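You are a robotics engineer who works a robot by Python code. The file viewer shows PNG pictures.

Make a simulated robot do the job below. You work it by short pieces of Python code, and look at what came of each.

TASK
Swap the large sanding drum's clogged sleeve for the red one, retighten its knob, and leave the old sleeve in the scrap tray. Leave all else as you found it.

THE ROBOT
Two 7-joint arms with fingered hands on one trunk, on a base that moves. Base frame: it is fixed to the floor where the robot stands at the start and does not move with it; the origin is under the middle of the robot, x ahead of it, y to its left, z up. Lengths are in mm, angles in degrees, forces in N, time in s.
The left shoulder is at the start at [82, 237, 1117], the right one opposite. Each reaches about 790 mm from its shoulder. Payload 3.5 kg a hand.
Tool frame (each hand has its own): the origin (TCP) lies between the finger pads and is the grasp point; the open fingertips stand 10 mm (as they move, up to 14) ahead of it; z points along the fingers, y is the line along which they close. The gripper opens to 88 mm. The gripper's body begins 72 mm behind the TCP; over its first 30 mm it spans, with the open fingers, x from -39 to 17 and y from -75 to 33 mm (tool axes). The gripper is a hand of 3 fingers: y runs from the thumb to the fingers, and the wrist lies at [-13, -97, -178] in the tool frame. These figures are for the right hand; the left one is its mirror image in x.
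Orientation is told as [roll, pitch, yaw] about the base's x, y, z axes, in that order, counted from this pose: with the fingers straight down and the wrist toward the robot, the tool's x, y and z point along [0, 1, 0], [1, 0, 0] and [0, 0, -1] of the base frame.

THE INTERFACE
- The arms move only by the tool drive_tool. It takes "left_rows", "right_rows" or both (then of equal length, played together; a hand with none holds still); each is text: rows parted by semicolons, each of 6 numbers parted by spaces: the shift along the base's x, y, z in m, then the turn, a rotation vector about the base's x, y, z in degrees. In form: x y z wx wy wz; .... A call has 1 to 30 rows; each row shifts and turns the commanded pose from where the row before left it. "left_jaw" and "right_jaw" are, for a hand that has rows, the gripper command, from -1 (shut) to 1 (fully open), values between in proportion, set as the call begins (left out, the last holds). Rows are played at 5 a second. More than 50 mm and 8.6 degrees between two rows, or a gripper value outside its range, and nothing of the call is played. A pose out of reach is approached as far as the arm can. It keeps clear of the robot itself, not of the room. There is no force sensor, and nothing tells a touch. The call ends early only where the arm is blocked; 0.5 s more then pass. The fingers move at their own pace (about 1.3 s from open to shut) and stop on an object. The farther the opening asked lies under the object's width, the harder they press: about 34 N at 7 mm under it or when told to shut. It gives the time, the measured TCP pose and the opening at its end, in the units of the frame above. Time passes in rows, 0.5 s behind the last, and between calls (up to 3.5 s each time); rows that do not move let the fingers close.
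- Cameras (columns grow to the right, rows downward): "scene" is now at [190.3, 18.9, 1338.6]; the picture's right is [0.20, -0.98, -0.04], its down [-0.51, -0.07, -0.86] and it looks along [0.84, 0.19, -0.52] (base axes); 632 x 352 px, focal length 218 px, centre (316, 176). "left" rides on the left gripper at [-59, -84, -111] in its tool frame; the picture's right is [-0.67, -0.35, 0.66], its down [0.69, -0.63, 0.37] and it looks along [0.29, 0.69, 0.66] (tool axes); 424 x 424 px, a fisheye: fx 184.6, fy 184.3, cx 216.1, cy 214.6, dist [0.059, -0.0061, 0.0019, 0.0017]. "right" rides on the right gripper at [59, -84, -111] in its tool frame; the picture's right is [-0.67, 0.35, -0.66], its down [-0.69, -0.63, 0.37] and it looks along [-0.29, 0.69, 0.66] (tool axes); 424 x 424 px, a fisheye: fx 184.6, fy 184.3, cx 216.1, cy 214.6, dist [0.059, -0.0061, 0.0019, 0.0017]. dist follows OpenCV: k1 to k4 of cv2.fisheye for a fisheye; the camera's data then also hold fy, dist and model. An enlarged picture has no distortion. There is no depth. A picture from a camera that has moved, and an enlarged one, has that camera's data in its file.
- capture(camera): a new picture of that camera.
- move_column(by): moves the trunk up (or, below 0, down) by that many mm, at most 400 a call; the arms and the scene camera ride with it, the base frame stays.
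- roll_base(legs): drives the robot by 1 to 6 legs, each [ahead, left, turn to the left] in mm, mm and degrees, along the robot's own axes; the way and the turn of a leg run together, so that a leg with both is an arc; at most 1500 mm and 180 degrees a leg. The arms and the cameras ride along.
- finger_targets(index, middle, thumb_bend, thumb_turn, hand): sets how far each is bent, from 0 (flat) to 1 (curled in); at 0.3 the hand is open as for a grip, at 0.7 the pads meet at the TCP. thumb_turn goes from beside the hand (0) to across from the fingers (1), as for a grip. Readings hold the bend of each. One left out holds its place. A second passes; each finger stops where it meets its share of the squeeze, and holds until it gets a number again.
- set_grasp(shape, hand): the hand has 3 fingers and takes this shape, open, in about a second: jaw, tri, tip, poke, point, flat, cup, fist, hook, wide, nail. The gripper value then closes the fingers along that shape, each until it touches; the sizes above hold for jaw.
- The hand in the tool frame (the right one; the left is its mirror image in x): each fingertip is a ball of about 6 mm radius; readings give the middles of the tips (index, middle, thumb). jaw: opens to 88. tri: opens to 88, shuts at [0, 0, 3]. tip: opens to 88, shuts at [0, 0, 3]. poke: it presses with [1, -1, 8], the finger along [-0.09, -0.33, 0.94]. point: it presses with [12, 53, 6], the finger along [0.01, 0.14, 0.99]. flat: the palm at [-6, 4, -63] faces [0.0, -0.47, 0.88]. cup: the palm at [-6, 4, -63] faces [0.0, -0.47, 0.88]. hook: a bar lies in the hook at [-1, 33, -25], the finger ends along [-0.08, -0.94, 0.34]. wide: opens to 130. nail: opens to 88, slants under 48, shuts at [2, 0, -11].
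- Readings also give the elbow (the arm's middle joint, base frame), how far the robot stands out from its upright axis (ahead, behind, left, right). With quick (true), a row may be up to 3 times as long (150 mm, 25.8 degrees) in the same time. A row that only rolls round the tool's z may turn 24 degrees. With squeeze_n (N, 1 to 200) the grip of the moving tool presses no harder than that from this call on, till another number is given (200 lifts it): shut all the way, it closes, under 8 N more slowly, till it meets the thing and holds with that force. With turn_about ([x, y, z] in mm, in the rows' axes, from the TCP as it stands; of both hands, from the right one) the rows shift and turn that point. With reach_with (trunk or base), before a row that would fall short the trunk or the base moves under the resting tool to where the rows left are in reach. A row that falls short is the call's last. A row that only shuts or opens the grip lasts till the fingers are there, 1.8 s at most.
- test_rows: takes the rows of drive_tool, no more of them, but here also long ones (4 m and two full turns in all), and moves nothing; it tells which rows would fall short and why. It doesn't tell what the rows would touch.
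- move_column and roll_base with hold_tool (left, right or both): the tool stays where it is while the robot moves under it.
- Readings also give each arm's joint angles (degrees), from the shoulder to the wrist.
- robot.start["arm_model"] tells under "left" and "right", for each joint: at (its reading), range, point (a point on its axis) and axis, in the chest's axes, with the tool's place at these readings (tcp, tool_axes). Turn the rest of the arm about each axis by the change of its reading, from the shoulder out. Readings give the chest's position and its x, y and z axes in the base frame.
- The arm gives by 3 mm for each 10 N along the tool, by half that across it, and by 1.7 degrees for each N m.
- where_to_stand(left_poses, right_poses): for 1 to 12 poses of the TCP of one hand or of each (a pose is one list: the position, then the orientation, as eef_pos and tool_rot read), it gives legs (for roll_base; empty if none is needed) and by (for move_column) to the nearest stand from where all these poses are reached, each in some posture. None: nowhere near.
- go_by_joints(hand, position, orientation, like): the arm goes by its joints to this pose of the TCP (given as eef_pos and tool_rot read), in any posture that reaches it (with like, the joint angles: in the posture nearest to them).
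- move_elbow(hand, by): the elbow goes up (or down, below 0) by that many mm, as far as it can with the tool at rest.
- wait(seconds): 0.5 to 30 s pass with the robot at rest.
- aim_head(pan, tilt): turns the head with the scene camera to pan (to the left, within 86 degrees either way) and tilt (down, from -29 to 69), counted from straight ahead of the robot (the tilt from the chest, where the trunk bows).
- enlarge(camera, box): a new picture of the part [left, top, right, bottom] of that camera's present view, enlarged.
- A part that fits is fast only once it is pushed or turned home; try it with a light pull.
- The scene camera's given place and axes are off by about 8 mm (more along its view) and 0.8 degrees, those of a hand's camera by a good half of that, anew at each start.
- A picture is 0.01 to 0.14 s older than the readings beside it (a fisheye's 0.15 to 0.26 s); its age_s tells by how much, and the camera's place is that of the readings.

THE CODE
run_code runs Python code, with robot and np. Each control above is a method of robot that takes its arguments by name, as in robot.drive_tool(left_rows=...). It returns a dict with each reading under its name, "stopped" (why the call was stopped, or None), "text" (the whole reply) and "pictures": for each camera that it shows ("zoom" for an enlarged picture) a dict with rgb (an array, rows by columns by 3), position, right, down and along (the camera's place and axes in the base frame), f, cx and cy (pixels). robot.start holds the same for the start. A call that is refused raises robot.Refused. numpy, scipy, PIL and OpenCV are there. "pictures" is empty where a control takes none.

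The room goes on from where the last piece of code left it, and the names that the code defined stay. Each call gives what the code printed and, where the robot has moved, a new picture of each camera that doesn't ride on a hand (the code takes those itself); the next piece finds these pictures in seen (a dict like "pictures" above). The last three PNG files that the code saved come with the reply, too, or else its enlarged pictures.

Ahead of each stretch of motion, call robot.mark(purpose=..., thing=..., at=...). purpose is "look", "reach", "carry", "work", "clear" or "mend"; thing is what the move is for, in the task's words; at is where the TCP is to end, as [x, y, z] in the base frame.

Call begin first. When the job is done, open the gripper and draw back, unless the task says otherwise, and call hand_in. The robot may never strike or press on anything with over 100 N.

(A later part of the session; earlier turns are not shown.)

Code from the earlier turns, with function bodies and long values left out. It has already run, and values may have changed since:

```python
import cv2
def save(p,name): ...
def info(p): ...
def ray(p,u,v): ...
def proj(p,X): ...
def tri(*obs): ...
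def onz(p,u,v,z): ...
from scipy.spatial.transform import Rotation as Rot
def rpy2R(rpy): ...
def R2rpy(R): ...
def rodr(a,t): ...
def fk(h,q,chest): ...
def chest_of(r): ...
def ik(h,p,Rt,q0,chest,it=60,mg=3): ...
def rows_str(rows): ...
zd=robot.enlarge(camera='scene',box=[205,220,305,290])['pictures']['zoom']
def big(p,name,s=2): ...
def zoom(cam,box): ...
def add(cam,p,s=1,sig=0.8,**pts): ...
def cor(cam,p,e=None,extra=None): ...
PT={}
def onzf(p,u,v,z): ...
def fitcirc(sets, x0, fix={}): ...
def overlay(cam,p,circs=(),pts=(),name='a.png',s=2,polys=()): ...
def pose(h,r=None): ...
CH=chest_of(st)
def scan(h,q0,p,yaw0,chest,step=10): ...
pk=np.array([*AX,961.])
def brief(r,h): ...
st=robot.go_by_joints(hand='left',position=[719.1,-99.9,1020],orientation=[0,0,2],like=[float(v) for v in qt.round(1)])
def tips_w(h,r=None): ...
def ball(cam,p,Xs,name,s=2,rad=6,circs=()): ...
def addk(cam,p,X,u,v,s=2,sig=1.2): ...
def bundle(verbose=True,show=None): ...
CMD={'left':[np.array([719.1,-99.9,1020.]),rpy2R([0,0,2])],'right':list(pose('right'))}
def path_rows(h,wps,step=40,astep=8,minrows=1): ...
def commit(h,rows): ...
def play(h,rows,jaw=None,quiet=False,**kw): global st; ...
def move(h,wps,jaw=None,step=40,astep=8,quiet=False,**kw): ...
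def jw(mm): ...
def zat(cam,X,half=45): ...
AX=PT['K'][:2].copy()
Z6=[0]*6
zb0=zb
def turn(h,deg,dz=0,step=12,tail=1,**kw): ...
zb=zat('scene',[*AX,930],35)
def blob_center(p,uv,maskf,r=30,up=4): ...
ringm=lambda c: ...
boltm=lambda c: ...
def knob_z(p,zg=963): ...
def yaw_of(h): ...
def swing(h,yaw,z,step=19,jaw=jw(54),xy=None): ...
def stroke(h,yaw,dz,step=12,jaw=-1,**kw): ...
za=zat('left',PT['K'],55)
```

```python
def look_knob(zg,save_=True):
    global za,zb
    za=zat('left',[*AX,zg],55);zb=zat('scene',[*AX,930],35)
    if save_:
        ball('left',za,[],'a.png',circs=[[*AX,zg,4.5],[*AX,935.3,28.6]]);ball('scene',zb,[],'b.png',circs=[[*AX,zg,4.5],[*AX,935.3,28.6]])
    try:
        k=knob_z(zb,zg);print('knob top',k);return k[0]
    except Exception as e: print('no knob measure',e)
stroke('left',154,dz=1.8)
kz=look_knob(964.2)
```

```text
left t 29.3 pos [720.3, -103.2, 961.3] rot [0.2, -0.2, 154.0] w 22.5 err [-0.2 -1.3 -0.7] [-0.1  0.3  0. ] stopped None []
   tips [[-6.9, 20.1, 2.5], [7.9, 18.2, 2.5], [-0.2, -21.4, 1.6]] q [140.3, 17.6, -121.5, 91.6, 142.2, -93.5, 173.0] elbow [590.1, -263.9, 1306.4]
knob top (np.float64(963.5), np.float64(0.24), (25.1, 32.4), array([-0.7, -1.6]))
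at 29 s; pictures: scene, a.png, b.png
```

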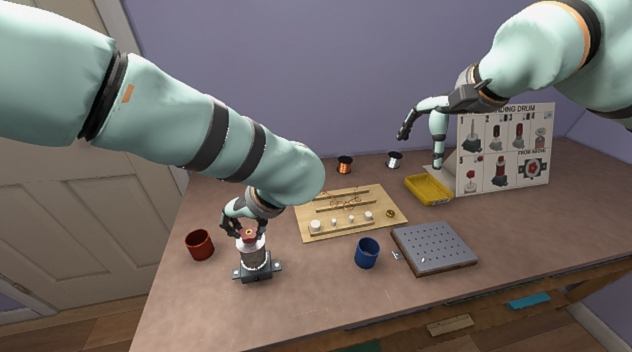

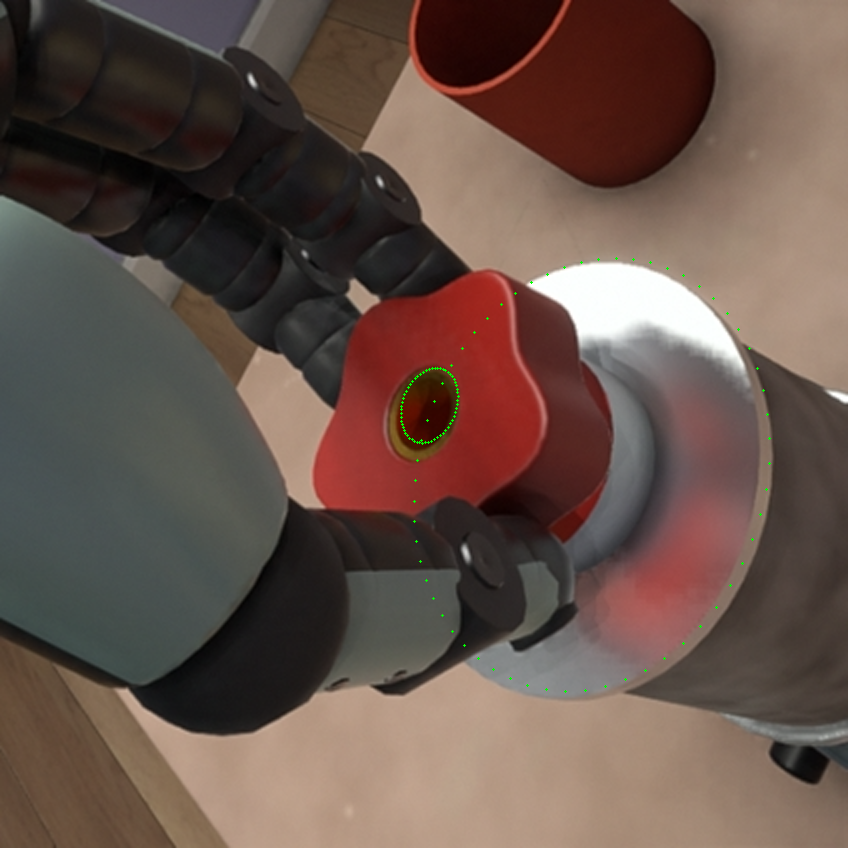

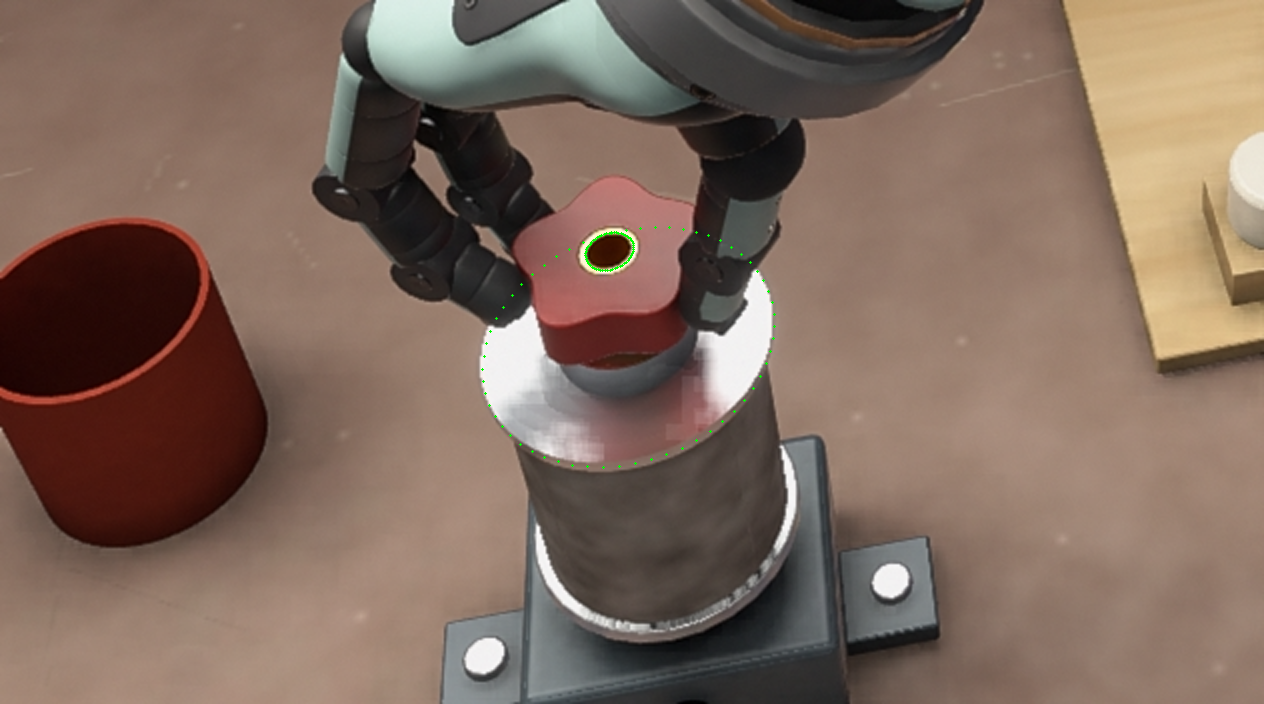

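```python
swing('left',-60,959.6,xy=[720.3,-101.7])
stroke('left',154,dz=3.2)
kz=look_knob(964.5)
```

```text
left t 33.8 pos [719.7, -102.3, 960.2] rot [0.0, -0.4, -59.9] w 53.2 err [-0.6 -0.6  0.6] [-0.3 -0.2  0.1] stopped None []
left t 40.0 pos [720.4, -101.8, 960.2] rot [-0.2, 0.1, 153.9] w 22.8 err [ 0.1 -0.1 -2.6] [ 0.1 -0.2 -0.1] stopped None []
   tips [[-3.4, 19.6, 2.7], [10.5, 18.4, 3.8], [0.7, -20.8, 2.2]] q [140.5, 17.6, -121.6, 91.7, 142.0, -93.1, 172.9] elbow [590.7, -260.4, 1310.7]
knob top (np.float64(964.3), np.float64(1.92), (24.6, 38.5), array([-0.6, -1.5]))
at 40 s; pictures: scene, a.png, b.png
```

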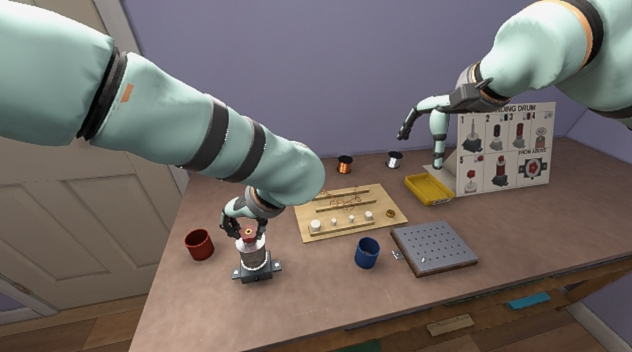

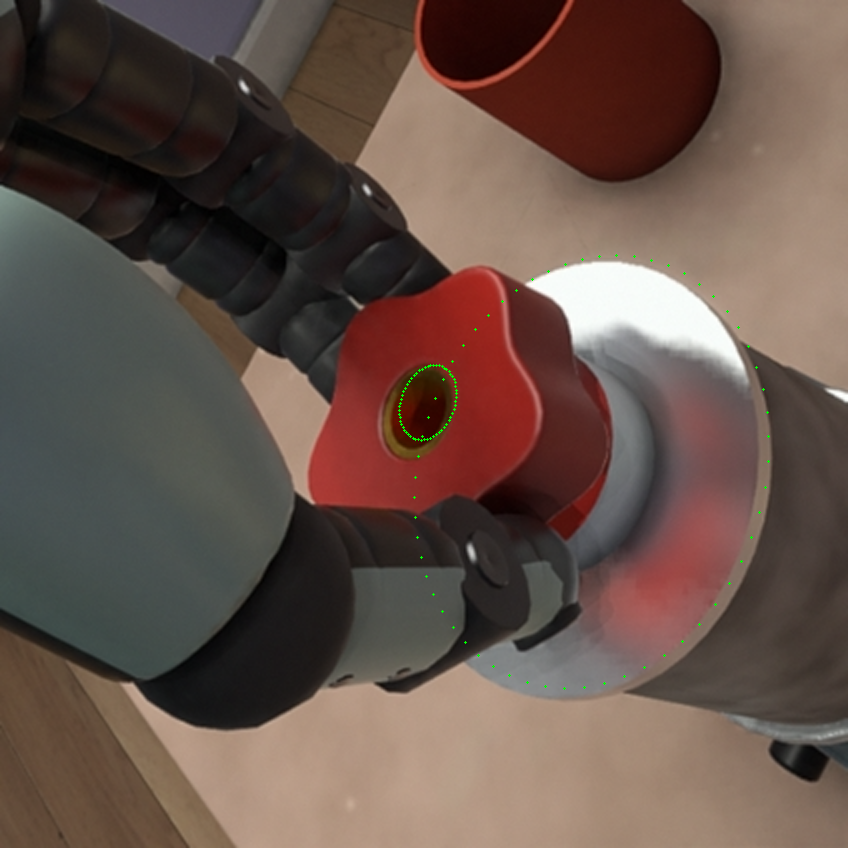

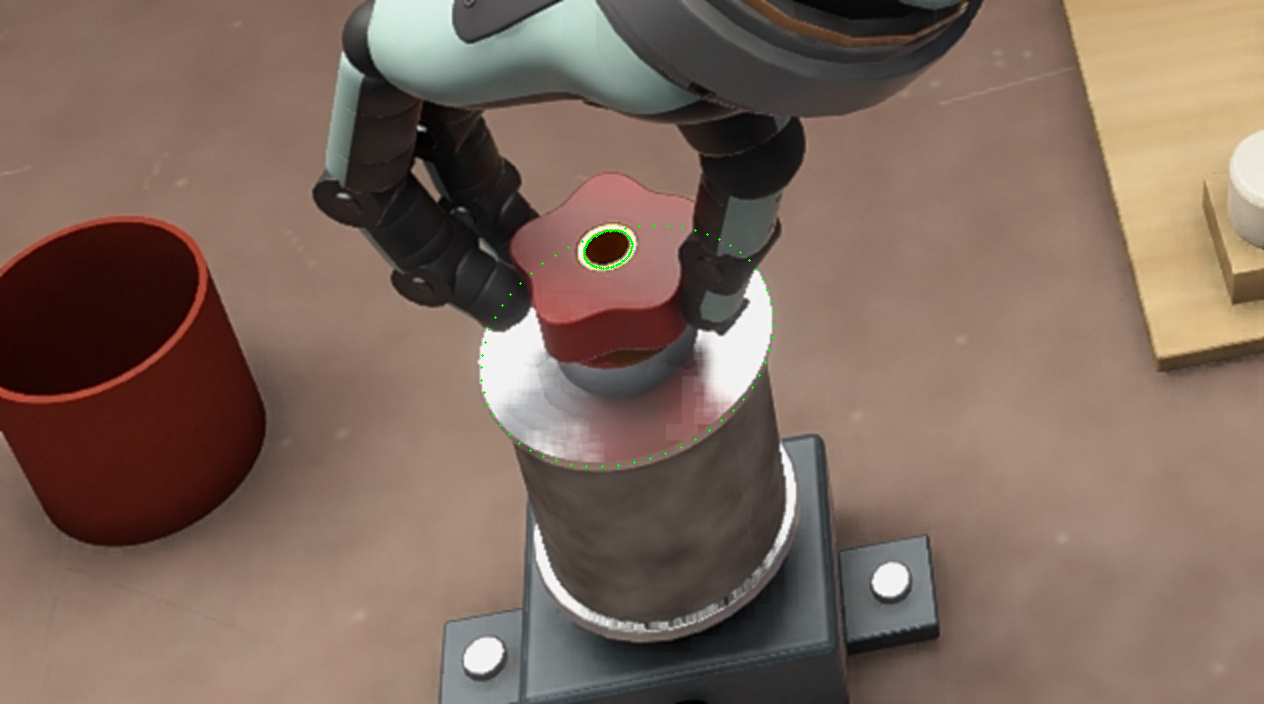

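```python
ringm=lambda c:(c[...,1]>0.82*c[...,0])&(c[...,0]>170)
print(knob_z(zb,964.4),knob_z(zb0,962.3))
kz=964.4;total=582
for i in range(2):
    swing('left',-60,kz-3.9,xy=[720.3,-101.7])
    if st['stopped']:break
    stroke('left',154,dz=3.2,quiet=True);total+=216
    k=look_knob(kz+1);ez=pose('left')[0][2]-CMD['left'][0][2]
    print('total',total,'ez',ez)
    if k is None or st['stopped'] or k-kz>1.5 or k-kz<0.4 or ez>-1.2: 
        kz=k;break
    kz=k
```

```text
(np.float64(964.1), np.float64(0.05), (22.6, 30.5), array([-0.6, -1.5])) (np.float64(962.0), np.float64(0.35), (22.4, 30.5), array([-0.9, -1.5]))
left t 44.5 pos [720.2, -102.2, 960.5] rot [0.2, -0.2, -60.1] w 56.1 err [-0.1 -0.5  0. ] [-0.1 -0.3 -0.1] stopped None []
left t 50.6 pos [719.6, -101.5, 961.6] rot [0.1, -0.2, 153.7] w 21.2 err [-0.7  0.2 -2.1] [-0.   0.2 -0.3] stopped None []
knob top (np.float64(964.9), np.float64(0.24), (22.6, 30.6), array([-0.7, -1.8]))
total 798 ez -2.1000000000004775
left t 55.1 pos [719.1, -101.8, 961.1] rot [0.1, -0.2, -60.1] w 53.4 err [-1.2 -0.1  0.1] [-0.1 -0.2 -0.1] stopped None []
left t 60.9 pos [718.6, -103.5, 963.1] rot [0.1, 0.1, 153.7] w 22.1 err [-1.7 -1.8 -1.1] [-0.1 -0.  -0.3] stopped None []
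knob top (np.float64(965.6), np.float64(0.11), (22.6, 30.7), array([-0.7, -1.8]))
total 1014 ez -1.1000000000004775
at 61 s; pictures: scene, a.png, b.png
```

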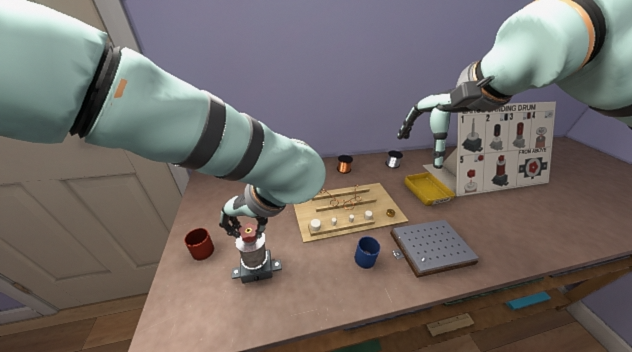

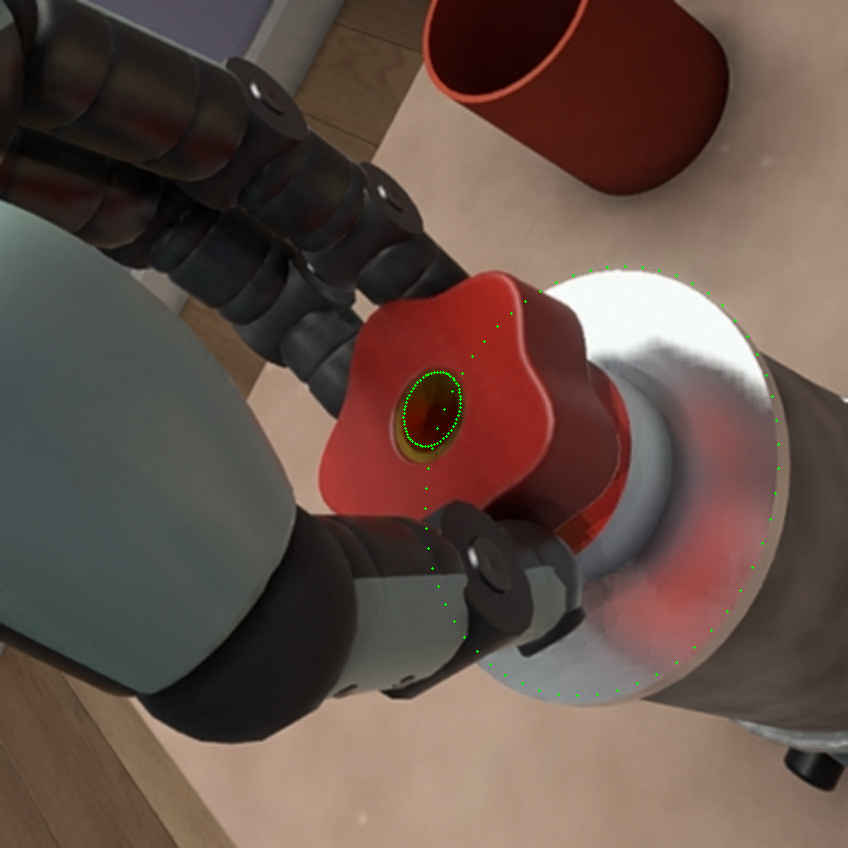

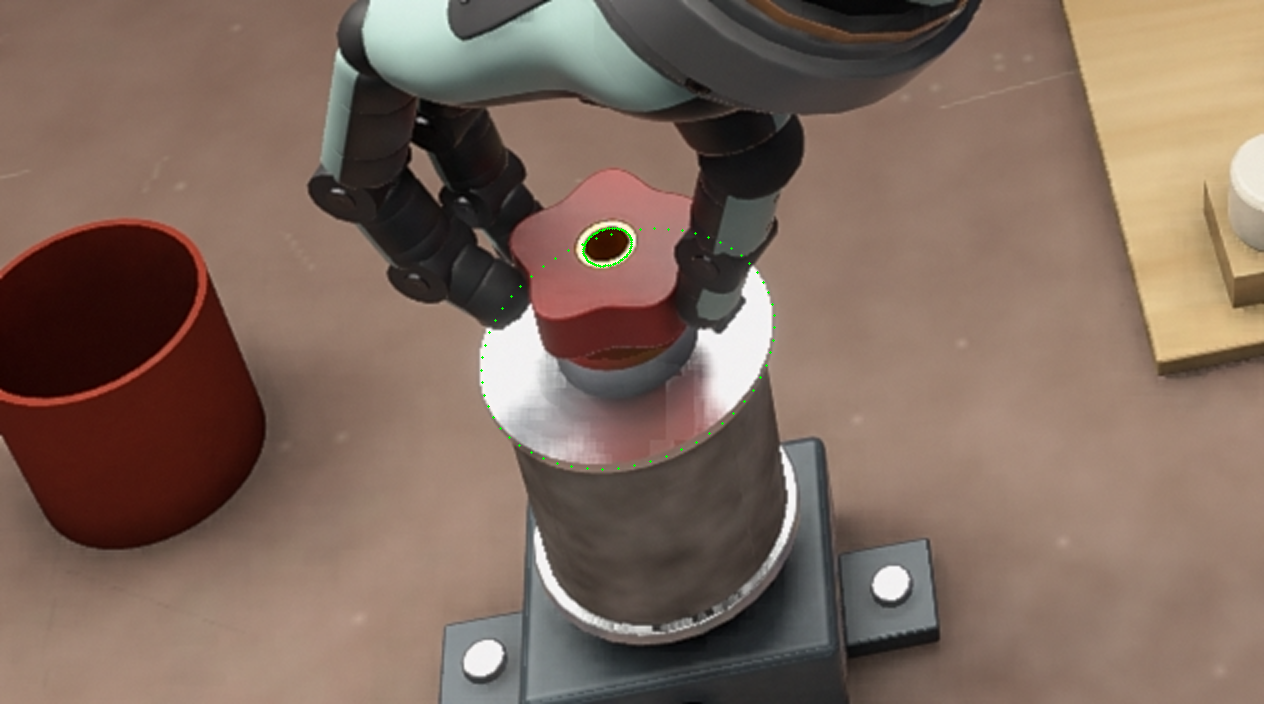

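```python
kexp=lambda t:962.07+1.25*t/360
for i in range(3):
    swing('left',-60,kexp(total)-3.8,xy=[720.5,-101.7])
    if st['stopped']:break
    stroke('left',154,dz=3.5,quiet=True);total+=216
    k=look_knob(kexp(total)+.5);ez=pose('left')[0][2]-CMD['left'][0][2]
    print('total',total,'expected',round(kexp(total),2),'ez',round(ez,1))
    if k is None or st['stopped'] or abs(k-kexp(total))>0.45: break
```

```text
left t 65.4 pos [720.9, -101.2, 963.3] rot [0.1, -0.2, -60.1] w 53.4 err [0.4 0.5 1.5] [-0.1 -0.2 -0.1] stopped None []
left t 71.1 pos [718.5, -103.1, 964.3] rot [0.3, 0.2, 153.5] w 23.4 err [-2.  -1.4 -1. ] [-0.4 -0.  -0.5] stopped None []
knob top (np.float64(966.4), np.float64(0.11), (22.6, 30.7), array([-0.6, -1.6]))
total 1230 expected 966.34 ez -1.0
left t 75.6 pos [721.4, -101.5, 964.3] rot [0.1, -0.2, -60.3] w 53.8 err [0.9 0.2 1.8] [-0.1 -0.2 -0.3] stopped None []
left t 81.5 pos [719.7, -102.7, 967.3] rot [0.1, -0.1, 153.7] w 22.1 err [-0.8 -1.   1.3] [-0.   0.1 -0.3] stopped None []
knob top (np.float64(970.2), np.float64(3.0), (21.6, 30.7), array([-0.8, -1.7]))
total 1446 expected 967.09 ez 1.3
at 81 s; pictures: scene, a.png, b.png
```

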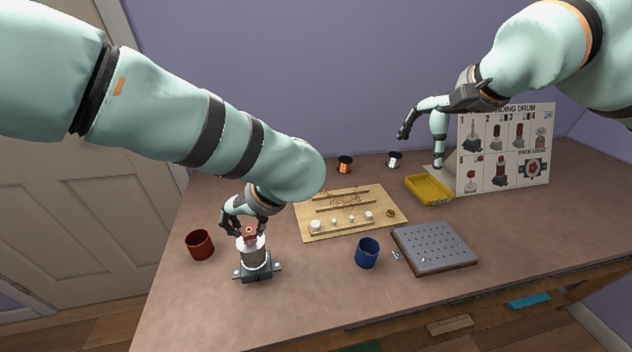

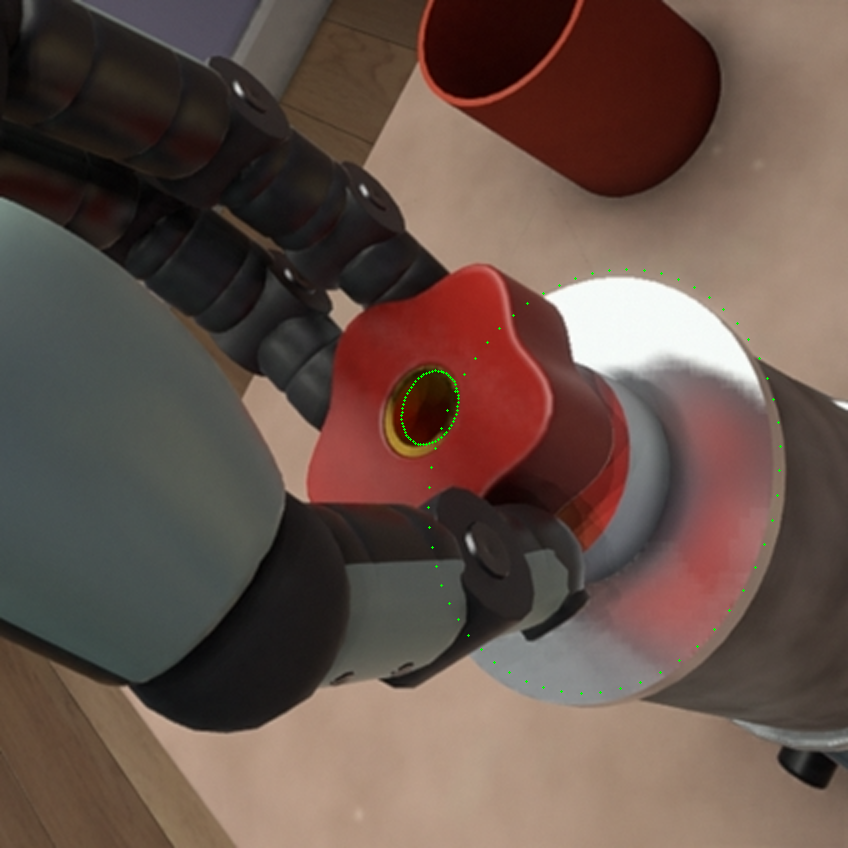

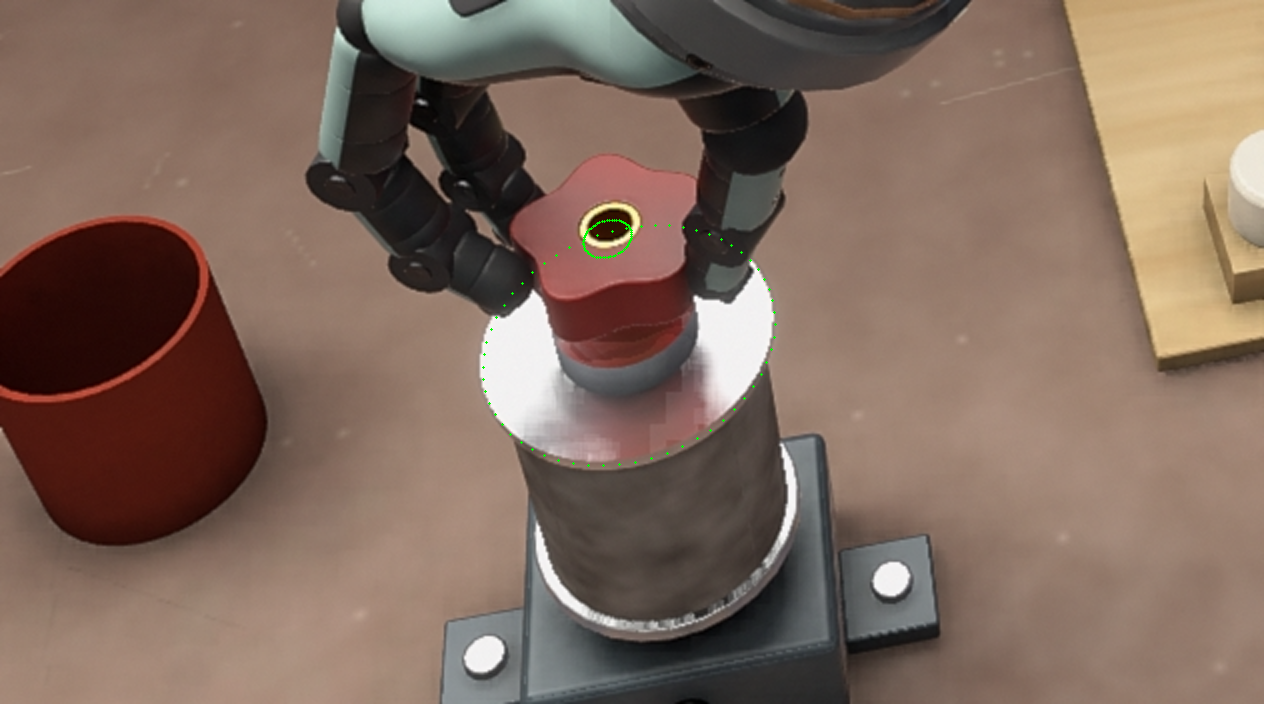

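```python
KNOB_FREE=dict(cmd=[CMD['left'][0].copy(),CMD['left'][1].copy()],st=st,za=za,zb=zb)
def smooth(h,wps,n,ease=True):
    """rows along a smooth curve through waypoints (pos, rpy), n rows, eased at both ends"""
    from scipy.interpolate import PchipInterpolator
    p,R=CMD[h];e0=R2rpy(R);P=[p];E=[e0]
    for w in wps:
        P.append(np.array(w[0],float));E.append(E[-1] if w[1] is None else np.array(w[1],float))
    P=np.array(P);E=np.array(E)
    seg=np.maximum(np.linalg.norm(np.diff(P,axis=0),axis=1)/45,np.linalg.norm(np.diff(E,axis=0),axis=1)/8)
    seg=seg*np.array([w[2] if len(w)>2 else 1 for w in wps])
    s=np.r_[0,np.cumsum(seg)];f=PchipInterpolator(s,np.c_[P,E])
    w=np.ones(n)
    if ease and n>=4:w[0]=w[-1]=0.5
    t=np.r_[0,np.cumsum(w)]/w.sum()*s[-1];V=f(t);rows=[]
    for a,b in zip(V[:-1],V[1:]):
        rows.append([*((b[:3]-a[:3])/1000),*np.degrees(Rot.from_matrix(rpy2R(b[3:])@rpy2R(a[3:]).T).as_rotvec())])
    return rows
def rowmax(rows):
    r_=np.array(rows);return round(np.linalg.norm(r_[:,:3],axis=1).max()*1000,1),round(np.linalg.norm(r_[:,3:],axis=1).max(),1)
CMD['right']=[np.array([1033.4,-114.0,1126.3]),rpy2R([0.1,0.1,90.1])]
rl=[[0,0,.004,0,0,0],[0,0,.008,0,0,0],[0,0,.012,0,0,0]]
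sv=CMD['left'];commit('left',rl)
rl+=smooth('left',[([700,-105,1012],[0,0,138]),([495,-160,1020],[0,0,45])],17)
CMD['left']=sv
rr=[Z6]*6+smooth('right',[([780,-105,1040],[0,0,122]),([720,-102,1000],[0,0,130])],14)
print(len(rl),len(rr),rowmax(rl),rowmax(rr))
print(robot.test_rows(left_rows=rows_str(rl),right_rows=rows_str(rr))['text'])
CH=chest_of(st)
for nm,p_,y in (('drum',[720,-102,945],130),('drum',[720,-102,905],130),('drum',[720,-102,1010],130),('red',[592,-20,850],130),('red',[592,-20,850],120),('rest',[835,-155,832],110),('tray',[1270,40,900],50),('tray',[1270,40,900],40)):
    q,ok=ik('right',np.array(p_,float),rpy2R([0,0,y]),[83,43,-59,111,-138,82,-160],CH,it=150);print(nm,y,ok,q.round(0),fk('right',q,CH)[2][3].round(0))
```

```text
20 20 (np.float64(20.4), np.float64(6.8)) (np.float64(27.0), np.float64(3.2))
every row is in reach
left fingertips at the last pose, as now bent (base frame): [[513.0, -149.0, 1018.0], [499.0, -141.0, 1019.0], [481.0, -176.0, 1020.0]]
right fingertips at the last pose, as now bent (base frame): [[684.0, -70.0, 999.0], [694.0, -60.0, 998.0], [751.0, -142.0, 1000.0]]
drum 130 True [  85.   43.  -63.  114. -146.   85. -155.] [1074. -212. 1092.]
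drum 130 True [  80.   42.  -66.  113. -151.   82. -153.] [1075. -216. 1067.]
drum 130 True [  92.   44.  -59.  113. -139.   90. -158.] [1071. -209. 1132.]
red 130 True [  84.   13.  -68.   69. -148.   68. -162.] [ 925. -206. 1040.]
red 120 True [  85.   11.  -69.   69. -155.   74. -150.] [ 917. -207. 1042.]
rest 110 False [  97.   62. -104.  131. -161.   70. -107.] [1143. -249. 1161.]
tray 50 True [  62.   74.  -50.   68. -144.   74. -147.] [1221. -329. 1093.]
tray 40 True [  65.   73.  -52.   67. -150.   82. -139.] [1214. -319. 1093.]
at 81 s; pictures: scene
```

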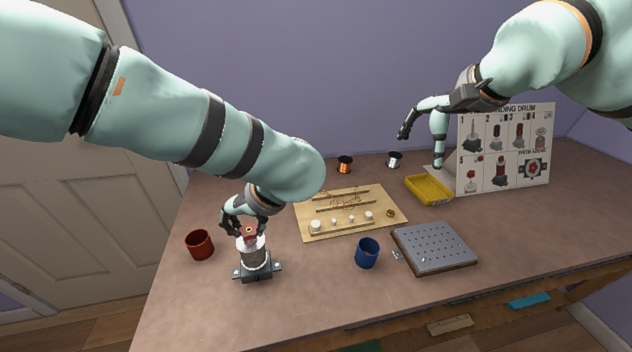

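```python
def play2(rl,rr,left_jaw=None,right_jaw=None,**kw):
    global st
    a={}
    if left_jaw is not None:a['left_jaw']=left_jaw
    if right_jaw is not None:a['right_jaw']=right_jaw
    st=robot.drive_tool(left_rows=rows_str(rl),right_rows=rows_str(rr),**a,**kw);commit('left',rl);commit('right',rr)
    extra=[l for l in st['text'].split('\n') if l.split(':')[0] not in st and l.strip()]
    for h in ('left','right'):
        p,R=pose(h);print(h,'t',st['time'],'pos',st[h+'_eef_pos'],'rot',st[h+'_tool_rot'],'w',st[h+'_width'],'err',(p-CMD[h][0]).round(1),np.degrees(Rot.from_matrix(R@CMD[h][1].T).as_rotvec()).round(1),'q',st[h+'_joint angles'],'elbow',st[h+'_elbow'])
    print('stopped',st['stopped'],extra)
robot.mark(purpose='carry',thing='knob',at=[495,-160,1020])
play2(rl+[Z6],rr+[Z6],right_jaw=jw(56))
zr=zat('right',[*AX,940],50);big(zr,'a.png')
zs=zat('scene',[*AX,945],38);big(zs,'b.png')
L3=robot.capture(camera='left')['pictures']['left'];big(L3,'c.png')
```

```text
left t 86.8 pos [495.0, -159.6, 1023.0] rot [0.0, 0.1, 44.9] w 20.9 err [0.  0.4 3. ] [-0.1  0.1 -0.1] q [120.3, 102.8, -102.9, 131.8, 117.8, -52.5, 19.2] elbow [219.5, -429.5, 1238.4]
right t 86.8 pos [718.4, -102.6, 1000.7] rot [0.0, 0.4, 129.9] w 58.6 err [-1.6 -0.6  0.7] [-0.3 -0.3 -0.1] q [95.2, 46.3, -65.2, 113.4, -136.1, 84.3, -153.1] elbow [1072.5, -211.7, 1152.0]
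stopped None []
at 87 s; pictures: scene, a.png, b.png, c.png
```

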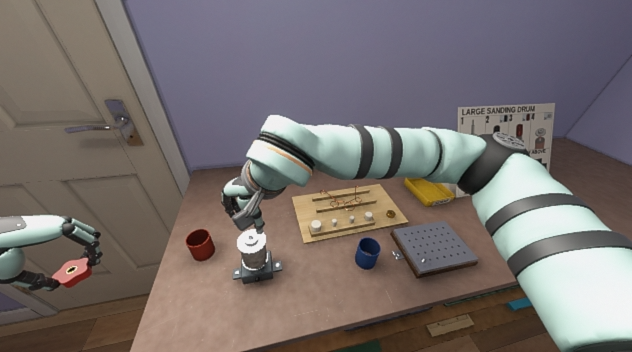

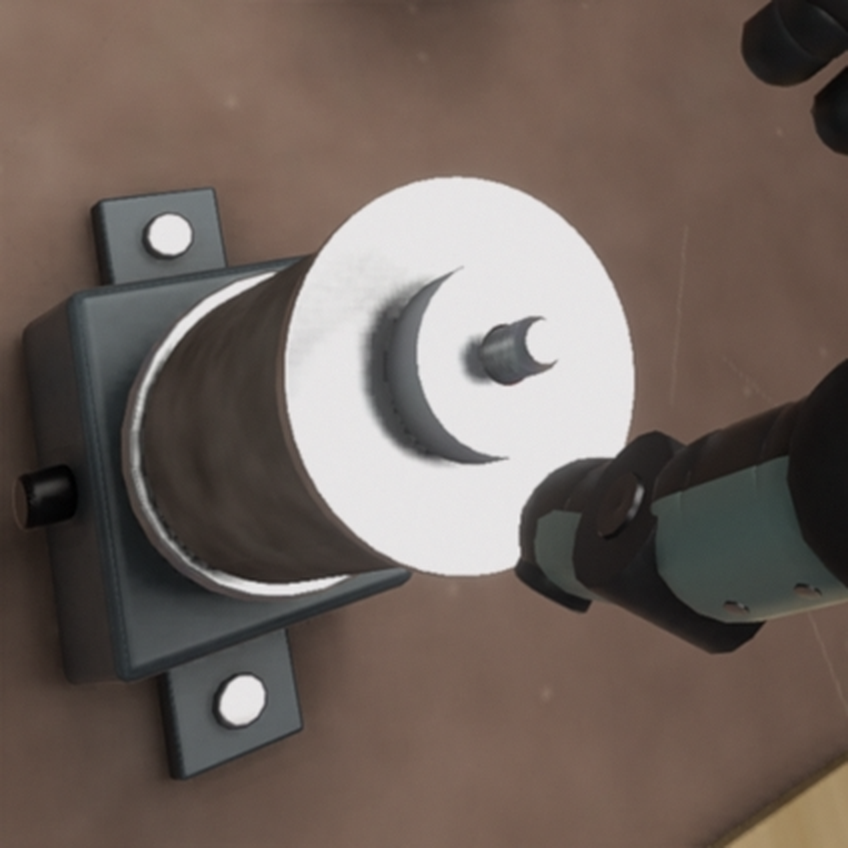

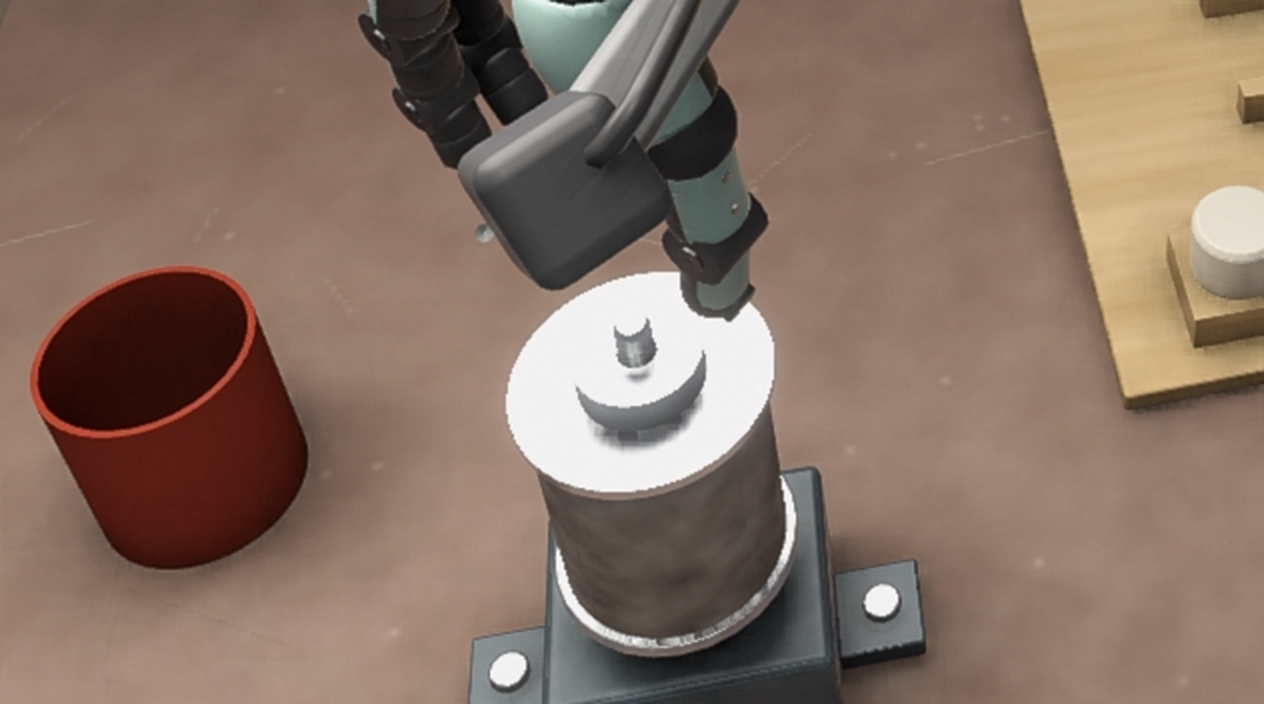

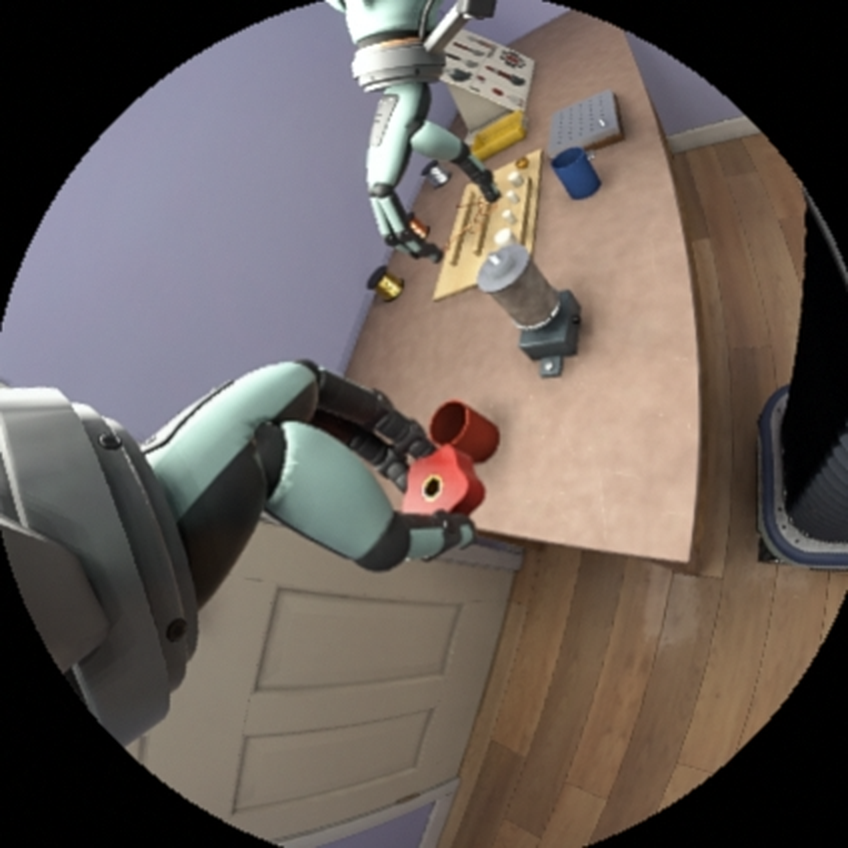

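```python
CMD['left'][0][2]+=2.5
add('right',zr,2,B1=(169,235),B2=(241,700),S=(544,341))
add('scene',zs,2,S=(631,322),B1=(508,670),B2=(881,601),Pn=(1124,400))
bundle(show=['K','S','B1','B2'])
zt=zat('right',pose('right')[0],60);ball('right',zt,tips_w('right'),'a.png')
zl=zat('left',[*AX,920],38);ball('left',zl,tips_w('right'),'b.png',circs=[[*AX,935.3,28.6],[*AX,946,14]])
zk=zat('left',pose('left')[0],40);big(zk,'c.png')
print(st['right_fingertips'])
```

```text
scene [ 1.09  5.93 10.38  0.04  0.26  0.35] [1.29 1.19 1.29 0.14 0.14 0.11]
left [ 4.14  1.4  -7.03  0.17 -0.3   0.34] [0.62 0.58 0.6  0.12 0.14 0.12]
right [-0.22 -0.64 -3.34 -0.23  0.38 -0.15] [1.02 1.11 1.17 0.17 0.17 0.13]
B1 [673.1 -99.5 827.1] [0.4 0.4 0.9]
B2 [ 765.3 -102.7  827.1] [0.4 0.8 1.5]
K [ 719.9 -102.   962.6] [0.3 0.3 0.6]
S [719.7 -99.2 952.1] [0.6 4.1 5.4]
cost 31.0 n 50 worst [('scene', 'Pf', array([-0.6, -2.8])), ('scene', 'Pn', array([0.6, 2.2])), ('right', 'K', array([ 0.7, -2. ]))]
[[5.4, 33.9, 4.5], [-9.4, 34.1, 3.1], [-0.3, -34.0, 3.6]]
at 87 s; pictures: a.png, b.png, c.png
```

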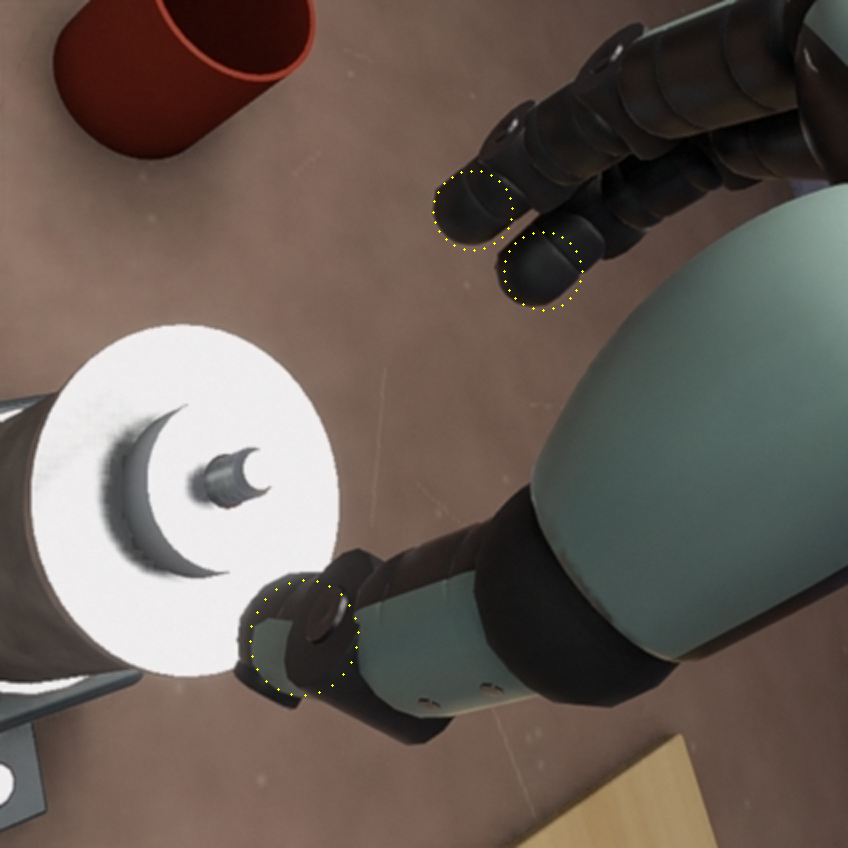

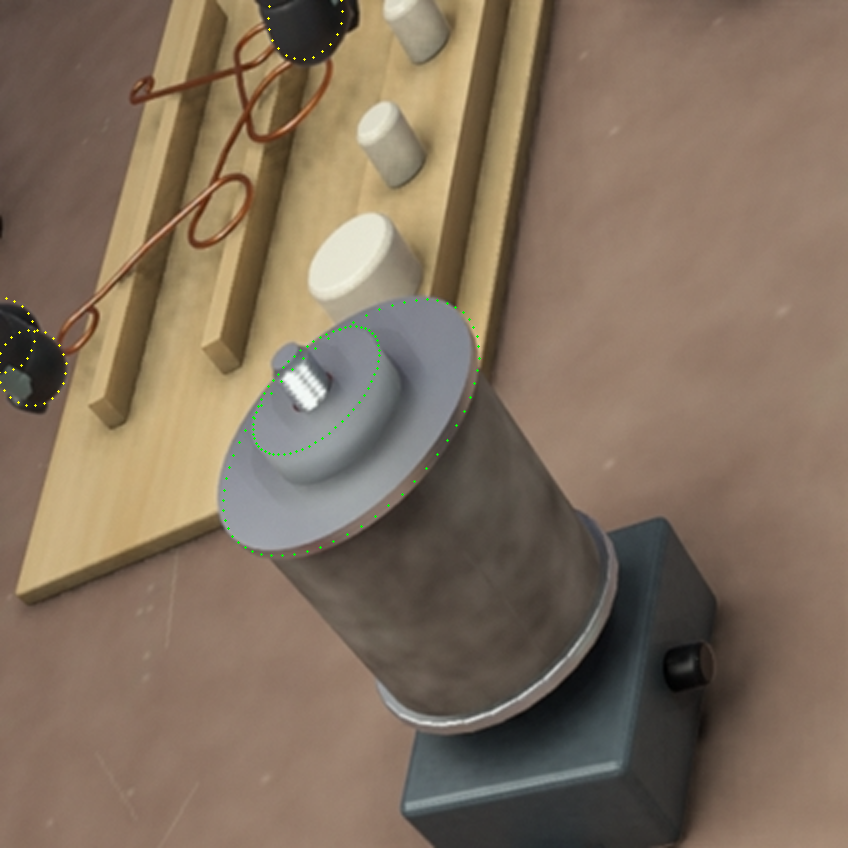

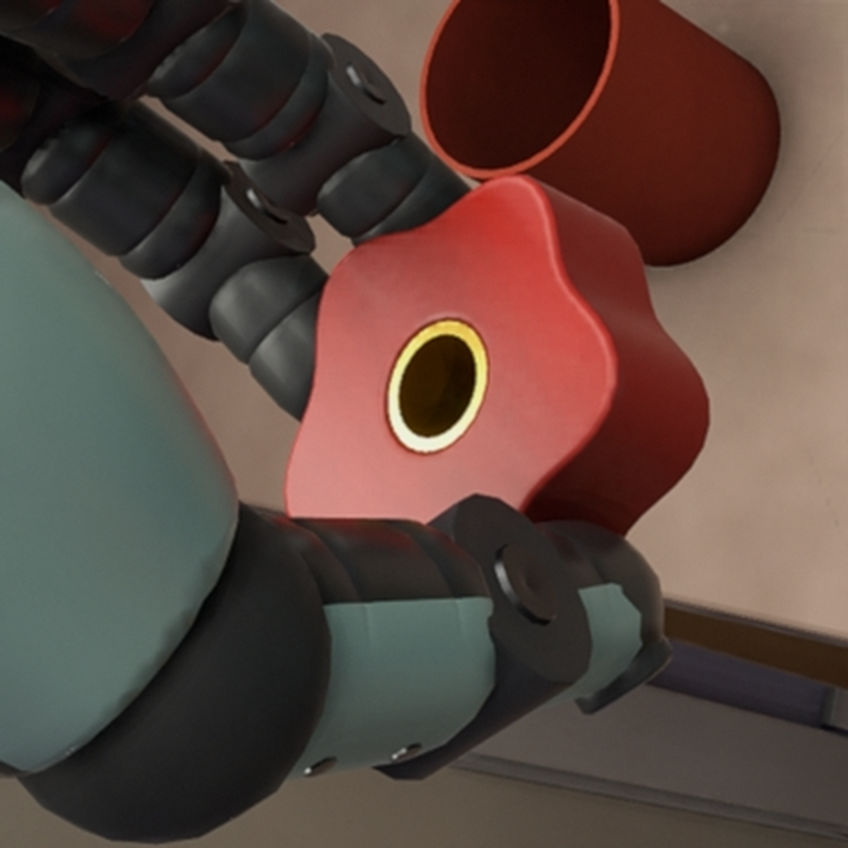

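```python
add('left',zl,2,S=(287,359),Pf=(17,595))
T=tips_w('right');addk('right',zt,T[0],472,205);addk('right',zt,T[1],537,267);addk('left',zl,T[0],31,367,sig=2)
bundle(show=['K','S','B1','B2'])
AX=(PT['K'][:2]*2+PT['S'][:2])/3;print(AX)
print('washer',fitcirc([('right',zr,2,[(287,370),(310,265),(370,205),(460,177),(550,205),(615,285),(634,380),(470,574),(380,548),(312,470)]),
   ('left',zl,2,[(219,500),(245,420),(345,322),(425,296),(470,320),(474,362),(440,440),(350,522),(270,550),(232,535)]),
   ('scene',zs,2,[(506,400),(530,340),(600,288),(660,272),(774,355),(750,425),(690,474),(610,491),(540,468)])],[*AX,936,28.6]))
print('hub top',fitcirc([('right',zr,2,[(462,267),(430,305),(417,360),(432,420),(470,452),(505,458)]),('left',zl,2,[(253,430),(280,456),(340,425),(381,365),(372,331)])],[*AX,946,14]))
robot.mark(purpose='reach',thing='washer',at=[719,-102.6,946])
move('right',[([720.3,-101.8,975],None,1),([720.3,-101.8,955],None,1),([720.3,-101.8,946],None,1),(None,None,1)],jaw=jw(48))
zr=zat('right',[*AX,940],55);ball('right',zr,tips_w('right'),'a.png',circs=[[*AX,936,28.6],[*AX,946.3,14]])
zl=zat('left',[*AX,940],38);ball('left',zl,tips_w('right'),'b.png',circs=[[*AX,936,28.6],[*AX,946.3,14]])
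print(tips_w('right').round(1))
```

```text
scene [ 1.27  6.2  10.15  0.11  0.26  0.35] [1.24 1.11 1.26 0.13 0.13 0.11]
left [ 4.11  1.31 -7.06  0.16 -0.3   0.31] [0.57 0.56 0.55 0.11 0.12 0.11]
right [ 0.16  0.01 -3.98 -0.17  0.41 -0.07] [0.73 0.67 0.99 0.14 0.15 0.11]
B1 [673.3 -99.5 827.5] [0.3 0.4 0.8]
B2 [ 765.5 -102.8  827.8] [0.4 0.8 1.4]
K [ 720.  -102.   962.9] [0.3 0.3 0.5]
S [ 720.3 -100.8  954.6] [0.3 0.5 0.6]
cost 34.9 n 55 worst [('scene', 'Pf', array([-0.6, -3.1])), ('scene', 'Pn', array([0.6, 2.3])), ('right', 'K', array([ 0.5, -1.8]))]
[ 720.05971895 -101.58916546]
washer (array([ 719.97, -101.43,  936.94,   28.42]), 0.42)
hub top (array([ 720.6 , -101.3 ,  945.51,   14.1 ]), 0.3)
right t 88.0 pos [719.5, -103.9, 947.3] rot [0.0, 0.3, 129.9] w 46.5 err [-0.8 -2.1  1.3] [-0.2 -0.2 -0.1] stopped None []
   tips [[4.5, 30.1, 2.3], [-8.9, 29.8, 2.4], [0.0, -30.4, 2.1]] q [90.6, 45.3, -70.0, 114.3, -141.7, 79.0, -148.6] elbow [1076.5, -213.8, 1125.0]
[[ 696.7  -83.7  944.8]
 [ 707.2  -75.3  944.7]
 [ 739.  -127.2  945.4]]
at 88 s; pictures: scene, a.png, b.png
```

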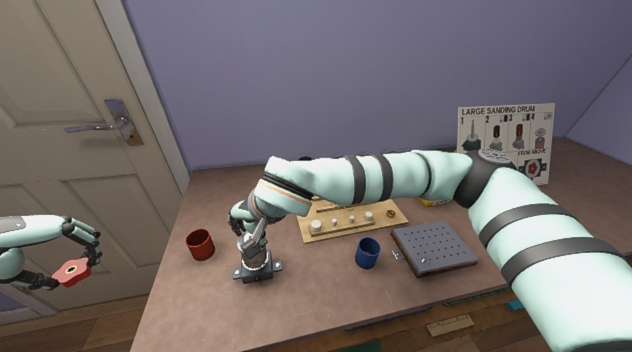

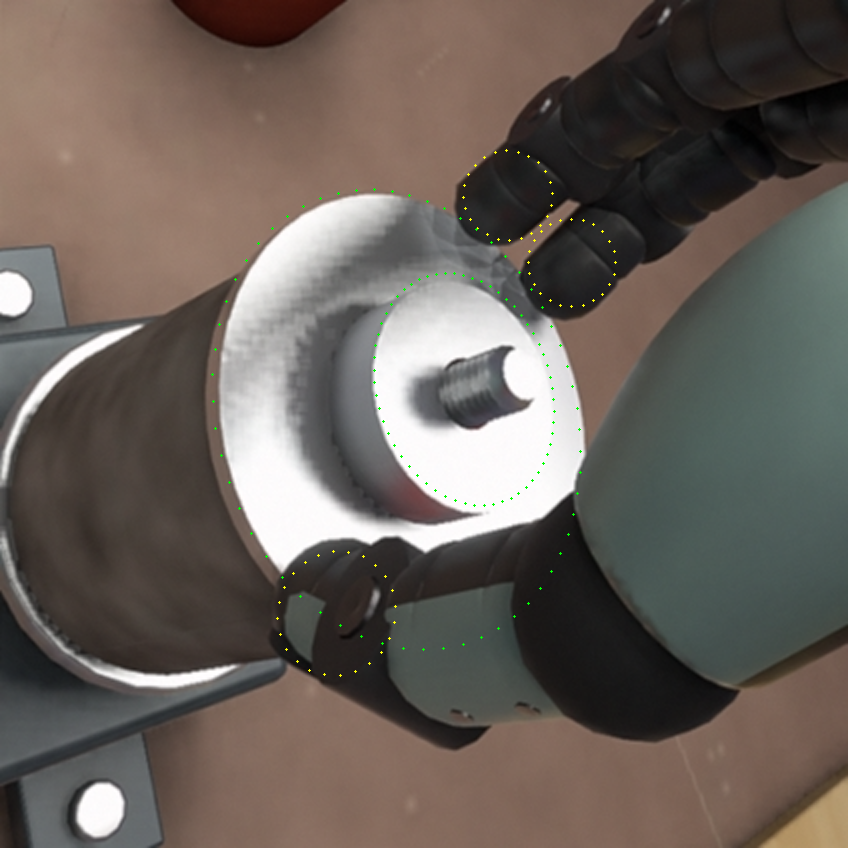

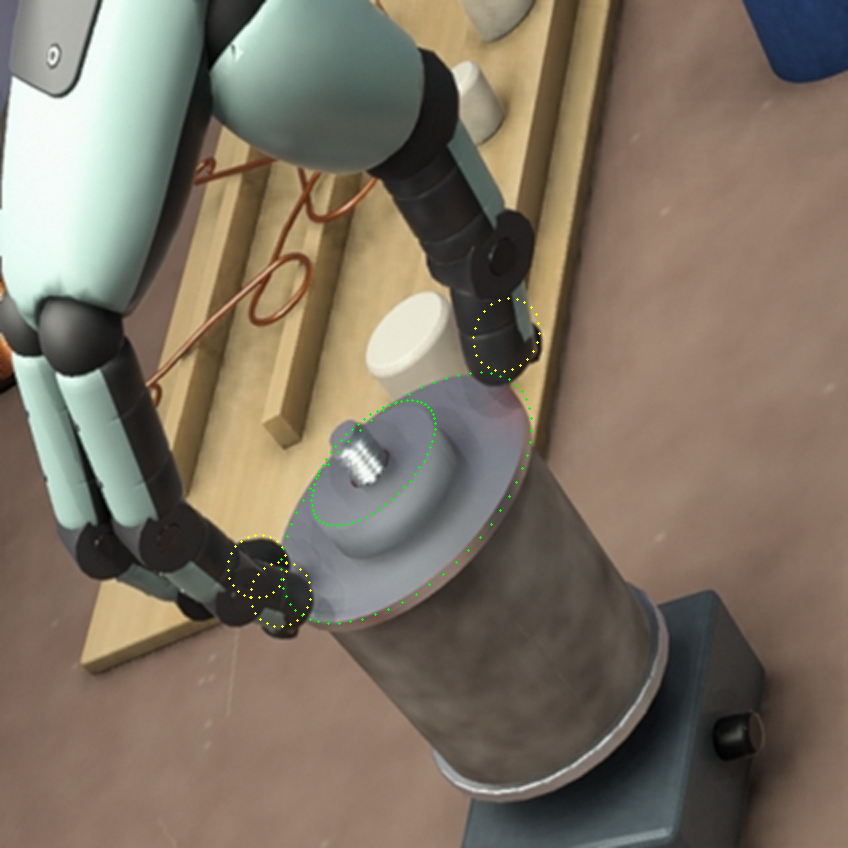

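```python
play('right',path_rows('right',[([720.3,-101.2,944.7],None,1)])+[Z6]*4,jaw=-1,squeeze_n=20)
zr=zat('right',[*AX,940],55);ball('right',zr,tips_w('right'),'a.png',circs=[[*AX,936,28.6],[*AX,946.3,14]])
zl=zat('left',[*AX,940],38);ball('left',zl,tips_w('right'),'b.png',circs=[[*AX,936,28.6],[*AX,946.3,14]])
print(tips_w('right').round(1))
WASH=dict(cmd=[CMD['right'][0].copy(),CMD['right'][1].copy()],st=st,zr=zr,zl=zl)
for tgt,y in (([830,-150],130),([830,-150],120),([810,-150],130)):
    rows=path_rows('right',[([720.3,-101.2,985],None),([*tgt,960],[0,0,y]),([*tgt,830],None)],step=45)
    print(tgt,y,robot.test_rows(right_rows=rows_str(rows))['text'].split('\n')[0])
```

```text
right t 89.7 pos [719.5, -103.4, 948.2] rot [0.0, 0.1, 130.0] w 33.2 err [-0.8 -2.2  3.5] [-0.1 -0.1 -0. ] stopped None []
   tips [[5.2, 25.9, 3.7], [-9.1, 29.6, 3.5], [1.4, -17.2, 3.2]] q [90.4, 45.5, -69.9, 114.6, -141.9, 78.8, -148.5] elbow [1077.5, -210.7, 1122.3]
[[ 698.9  -86.9  944.5]
 [ 707.4  -74.9  944.6]
 [ 729.5 -117.5  945. ]]
[830, -150] 130 every row is in reach
[830, -150] 120 every row is in reach
[810, -150] 130 every row is in reach
at 90 s; pictures: scene, a.png, b.png
```

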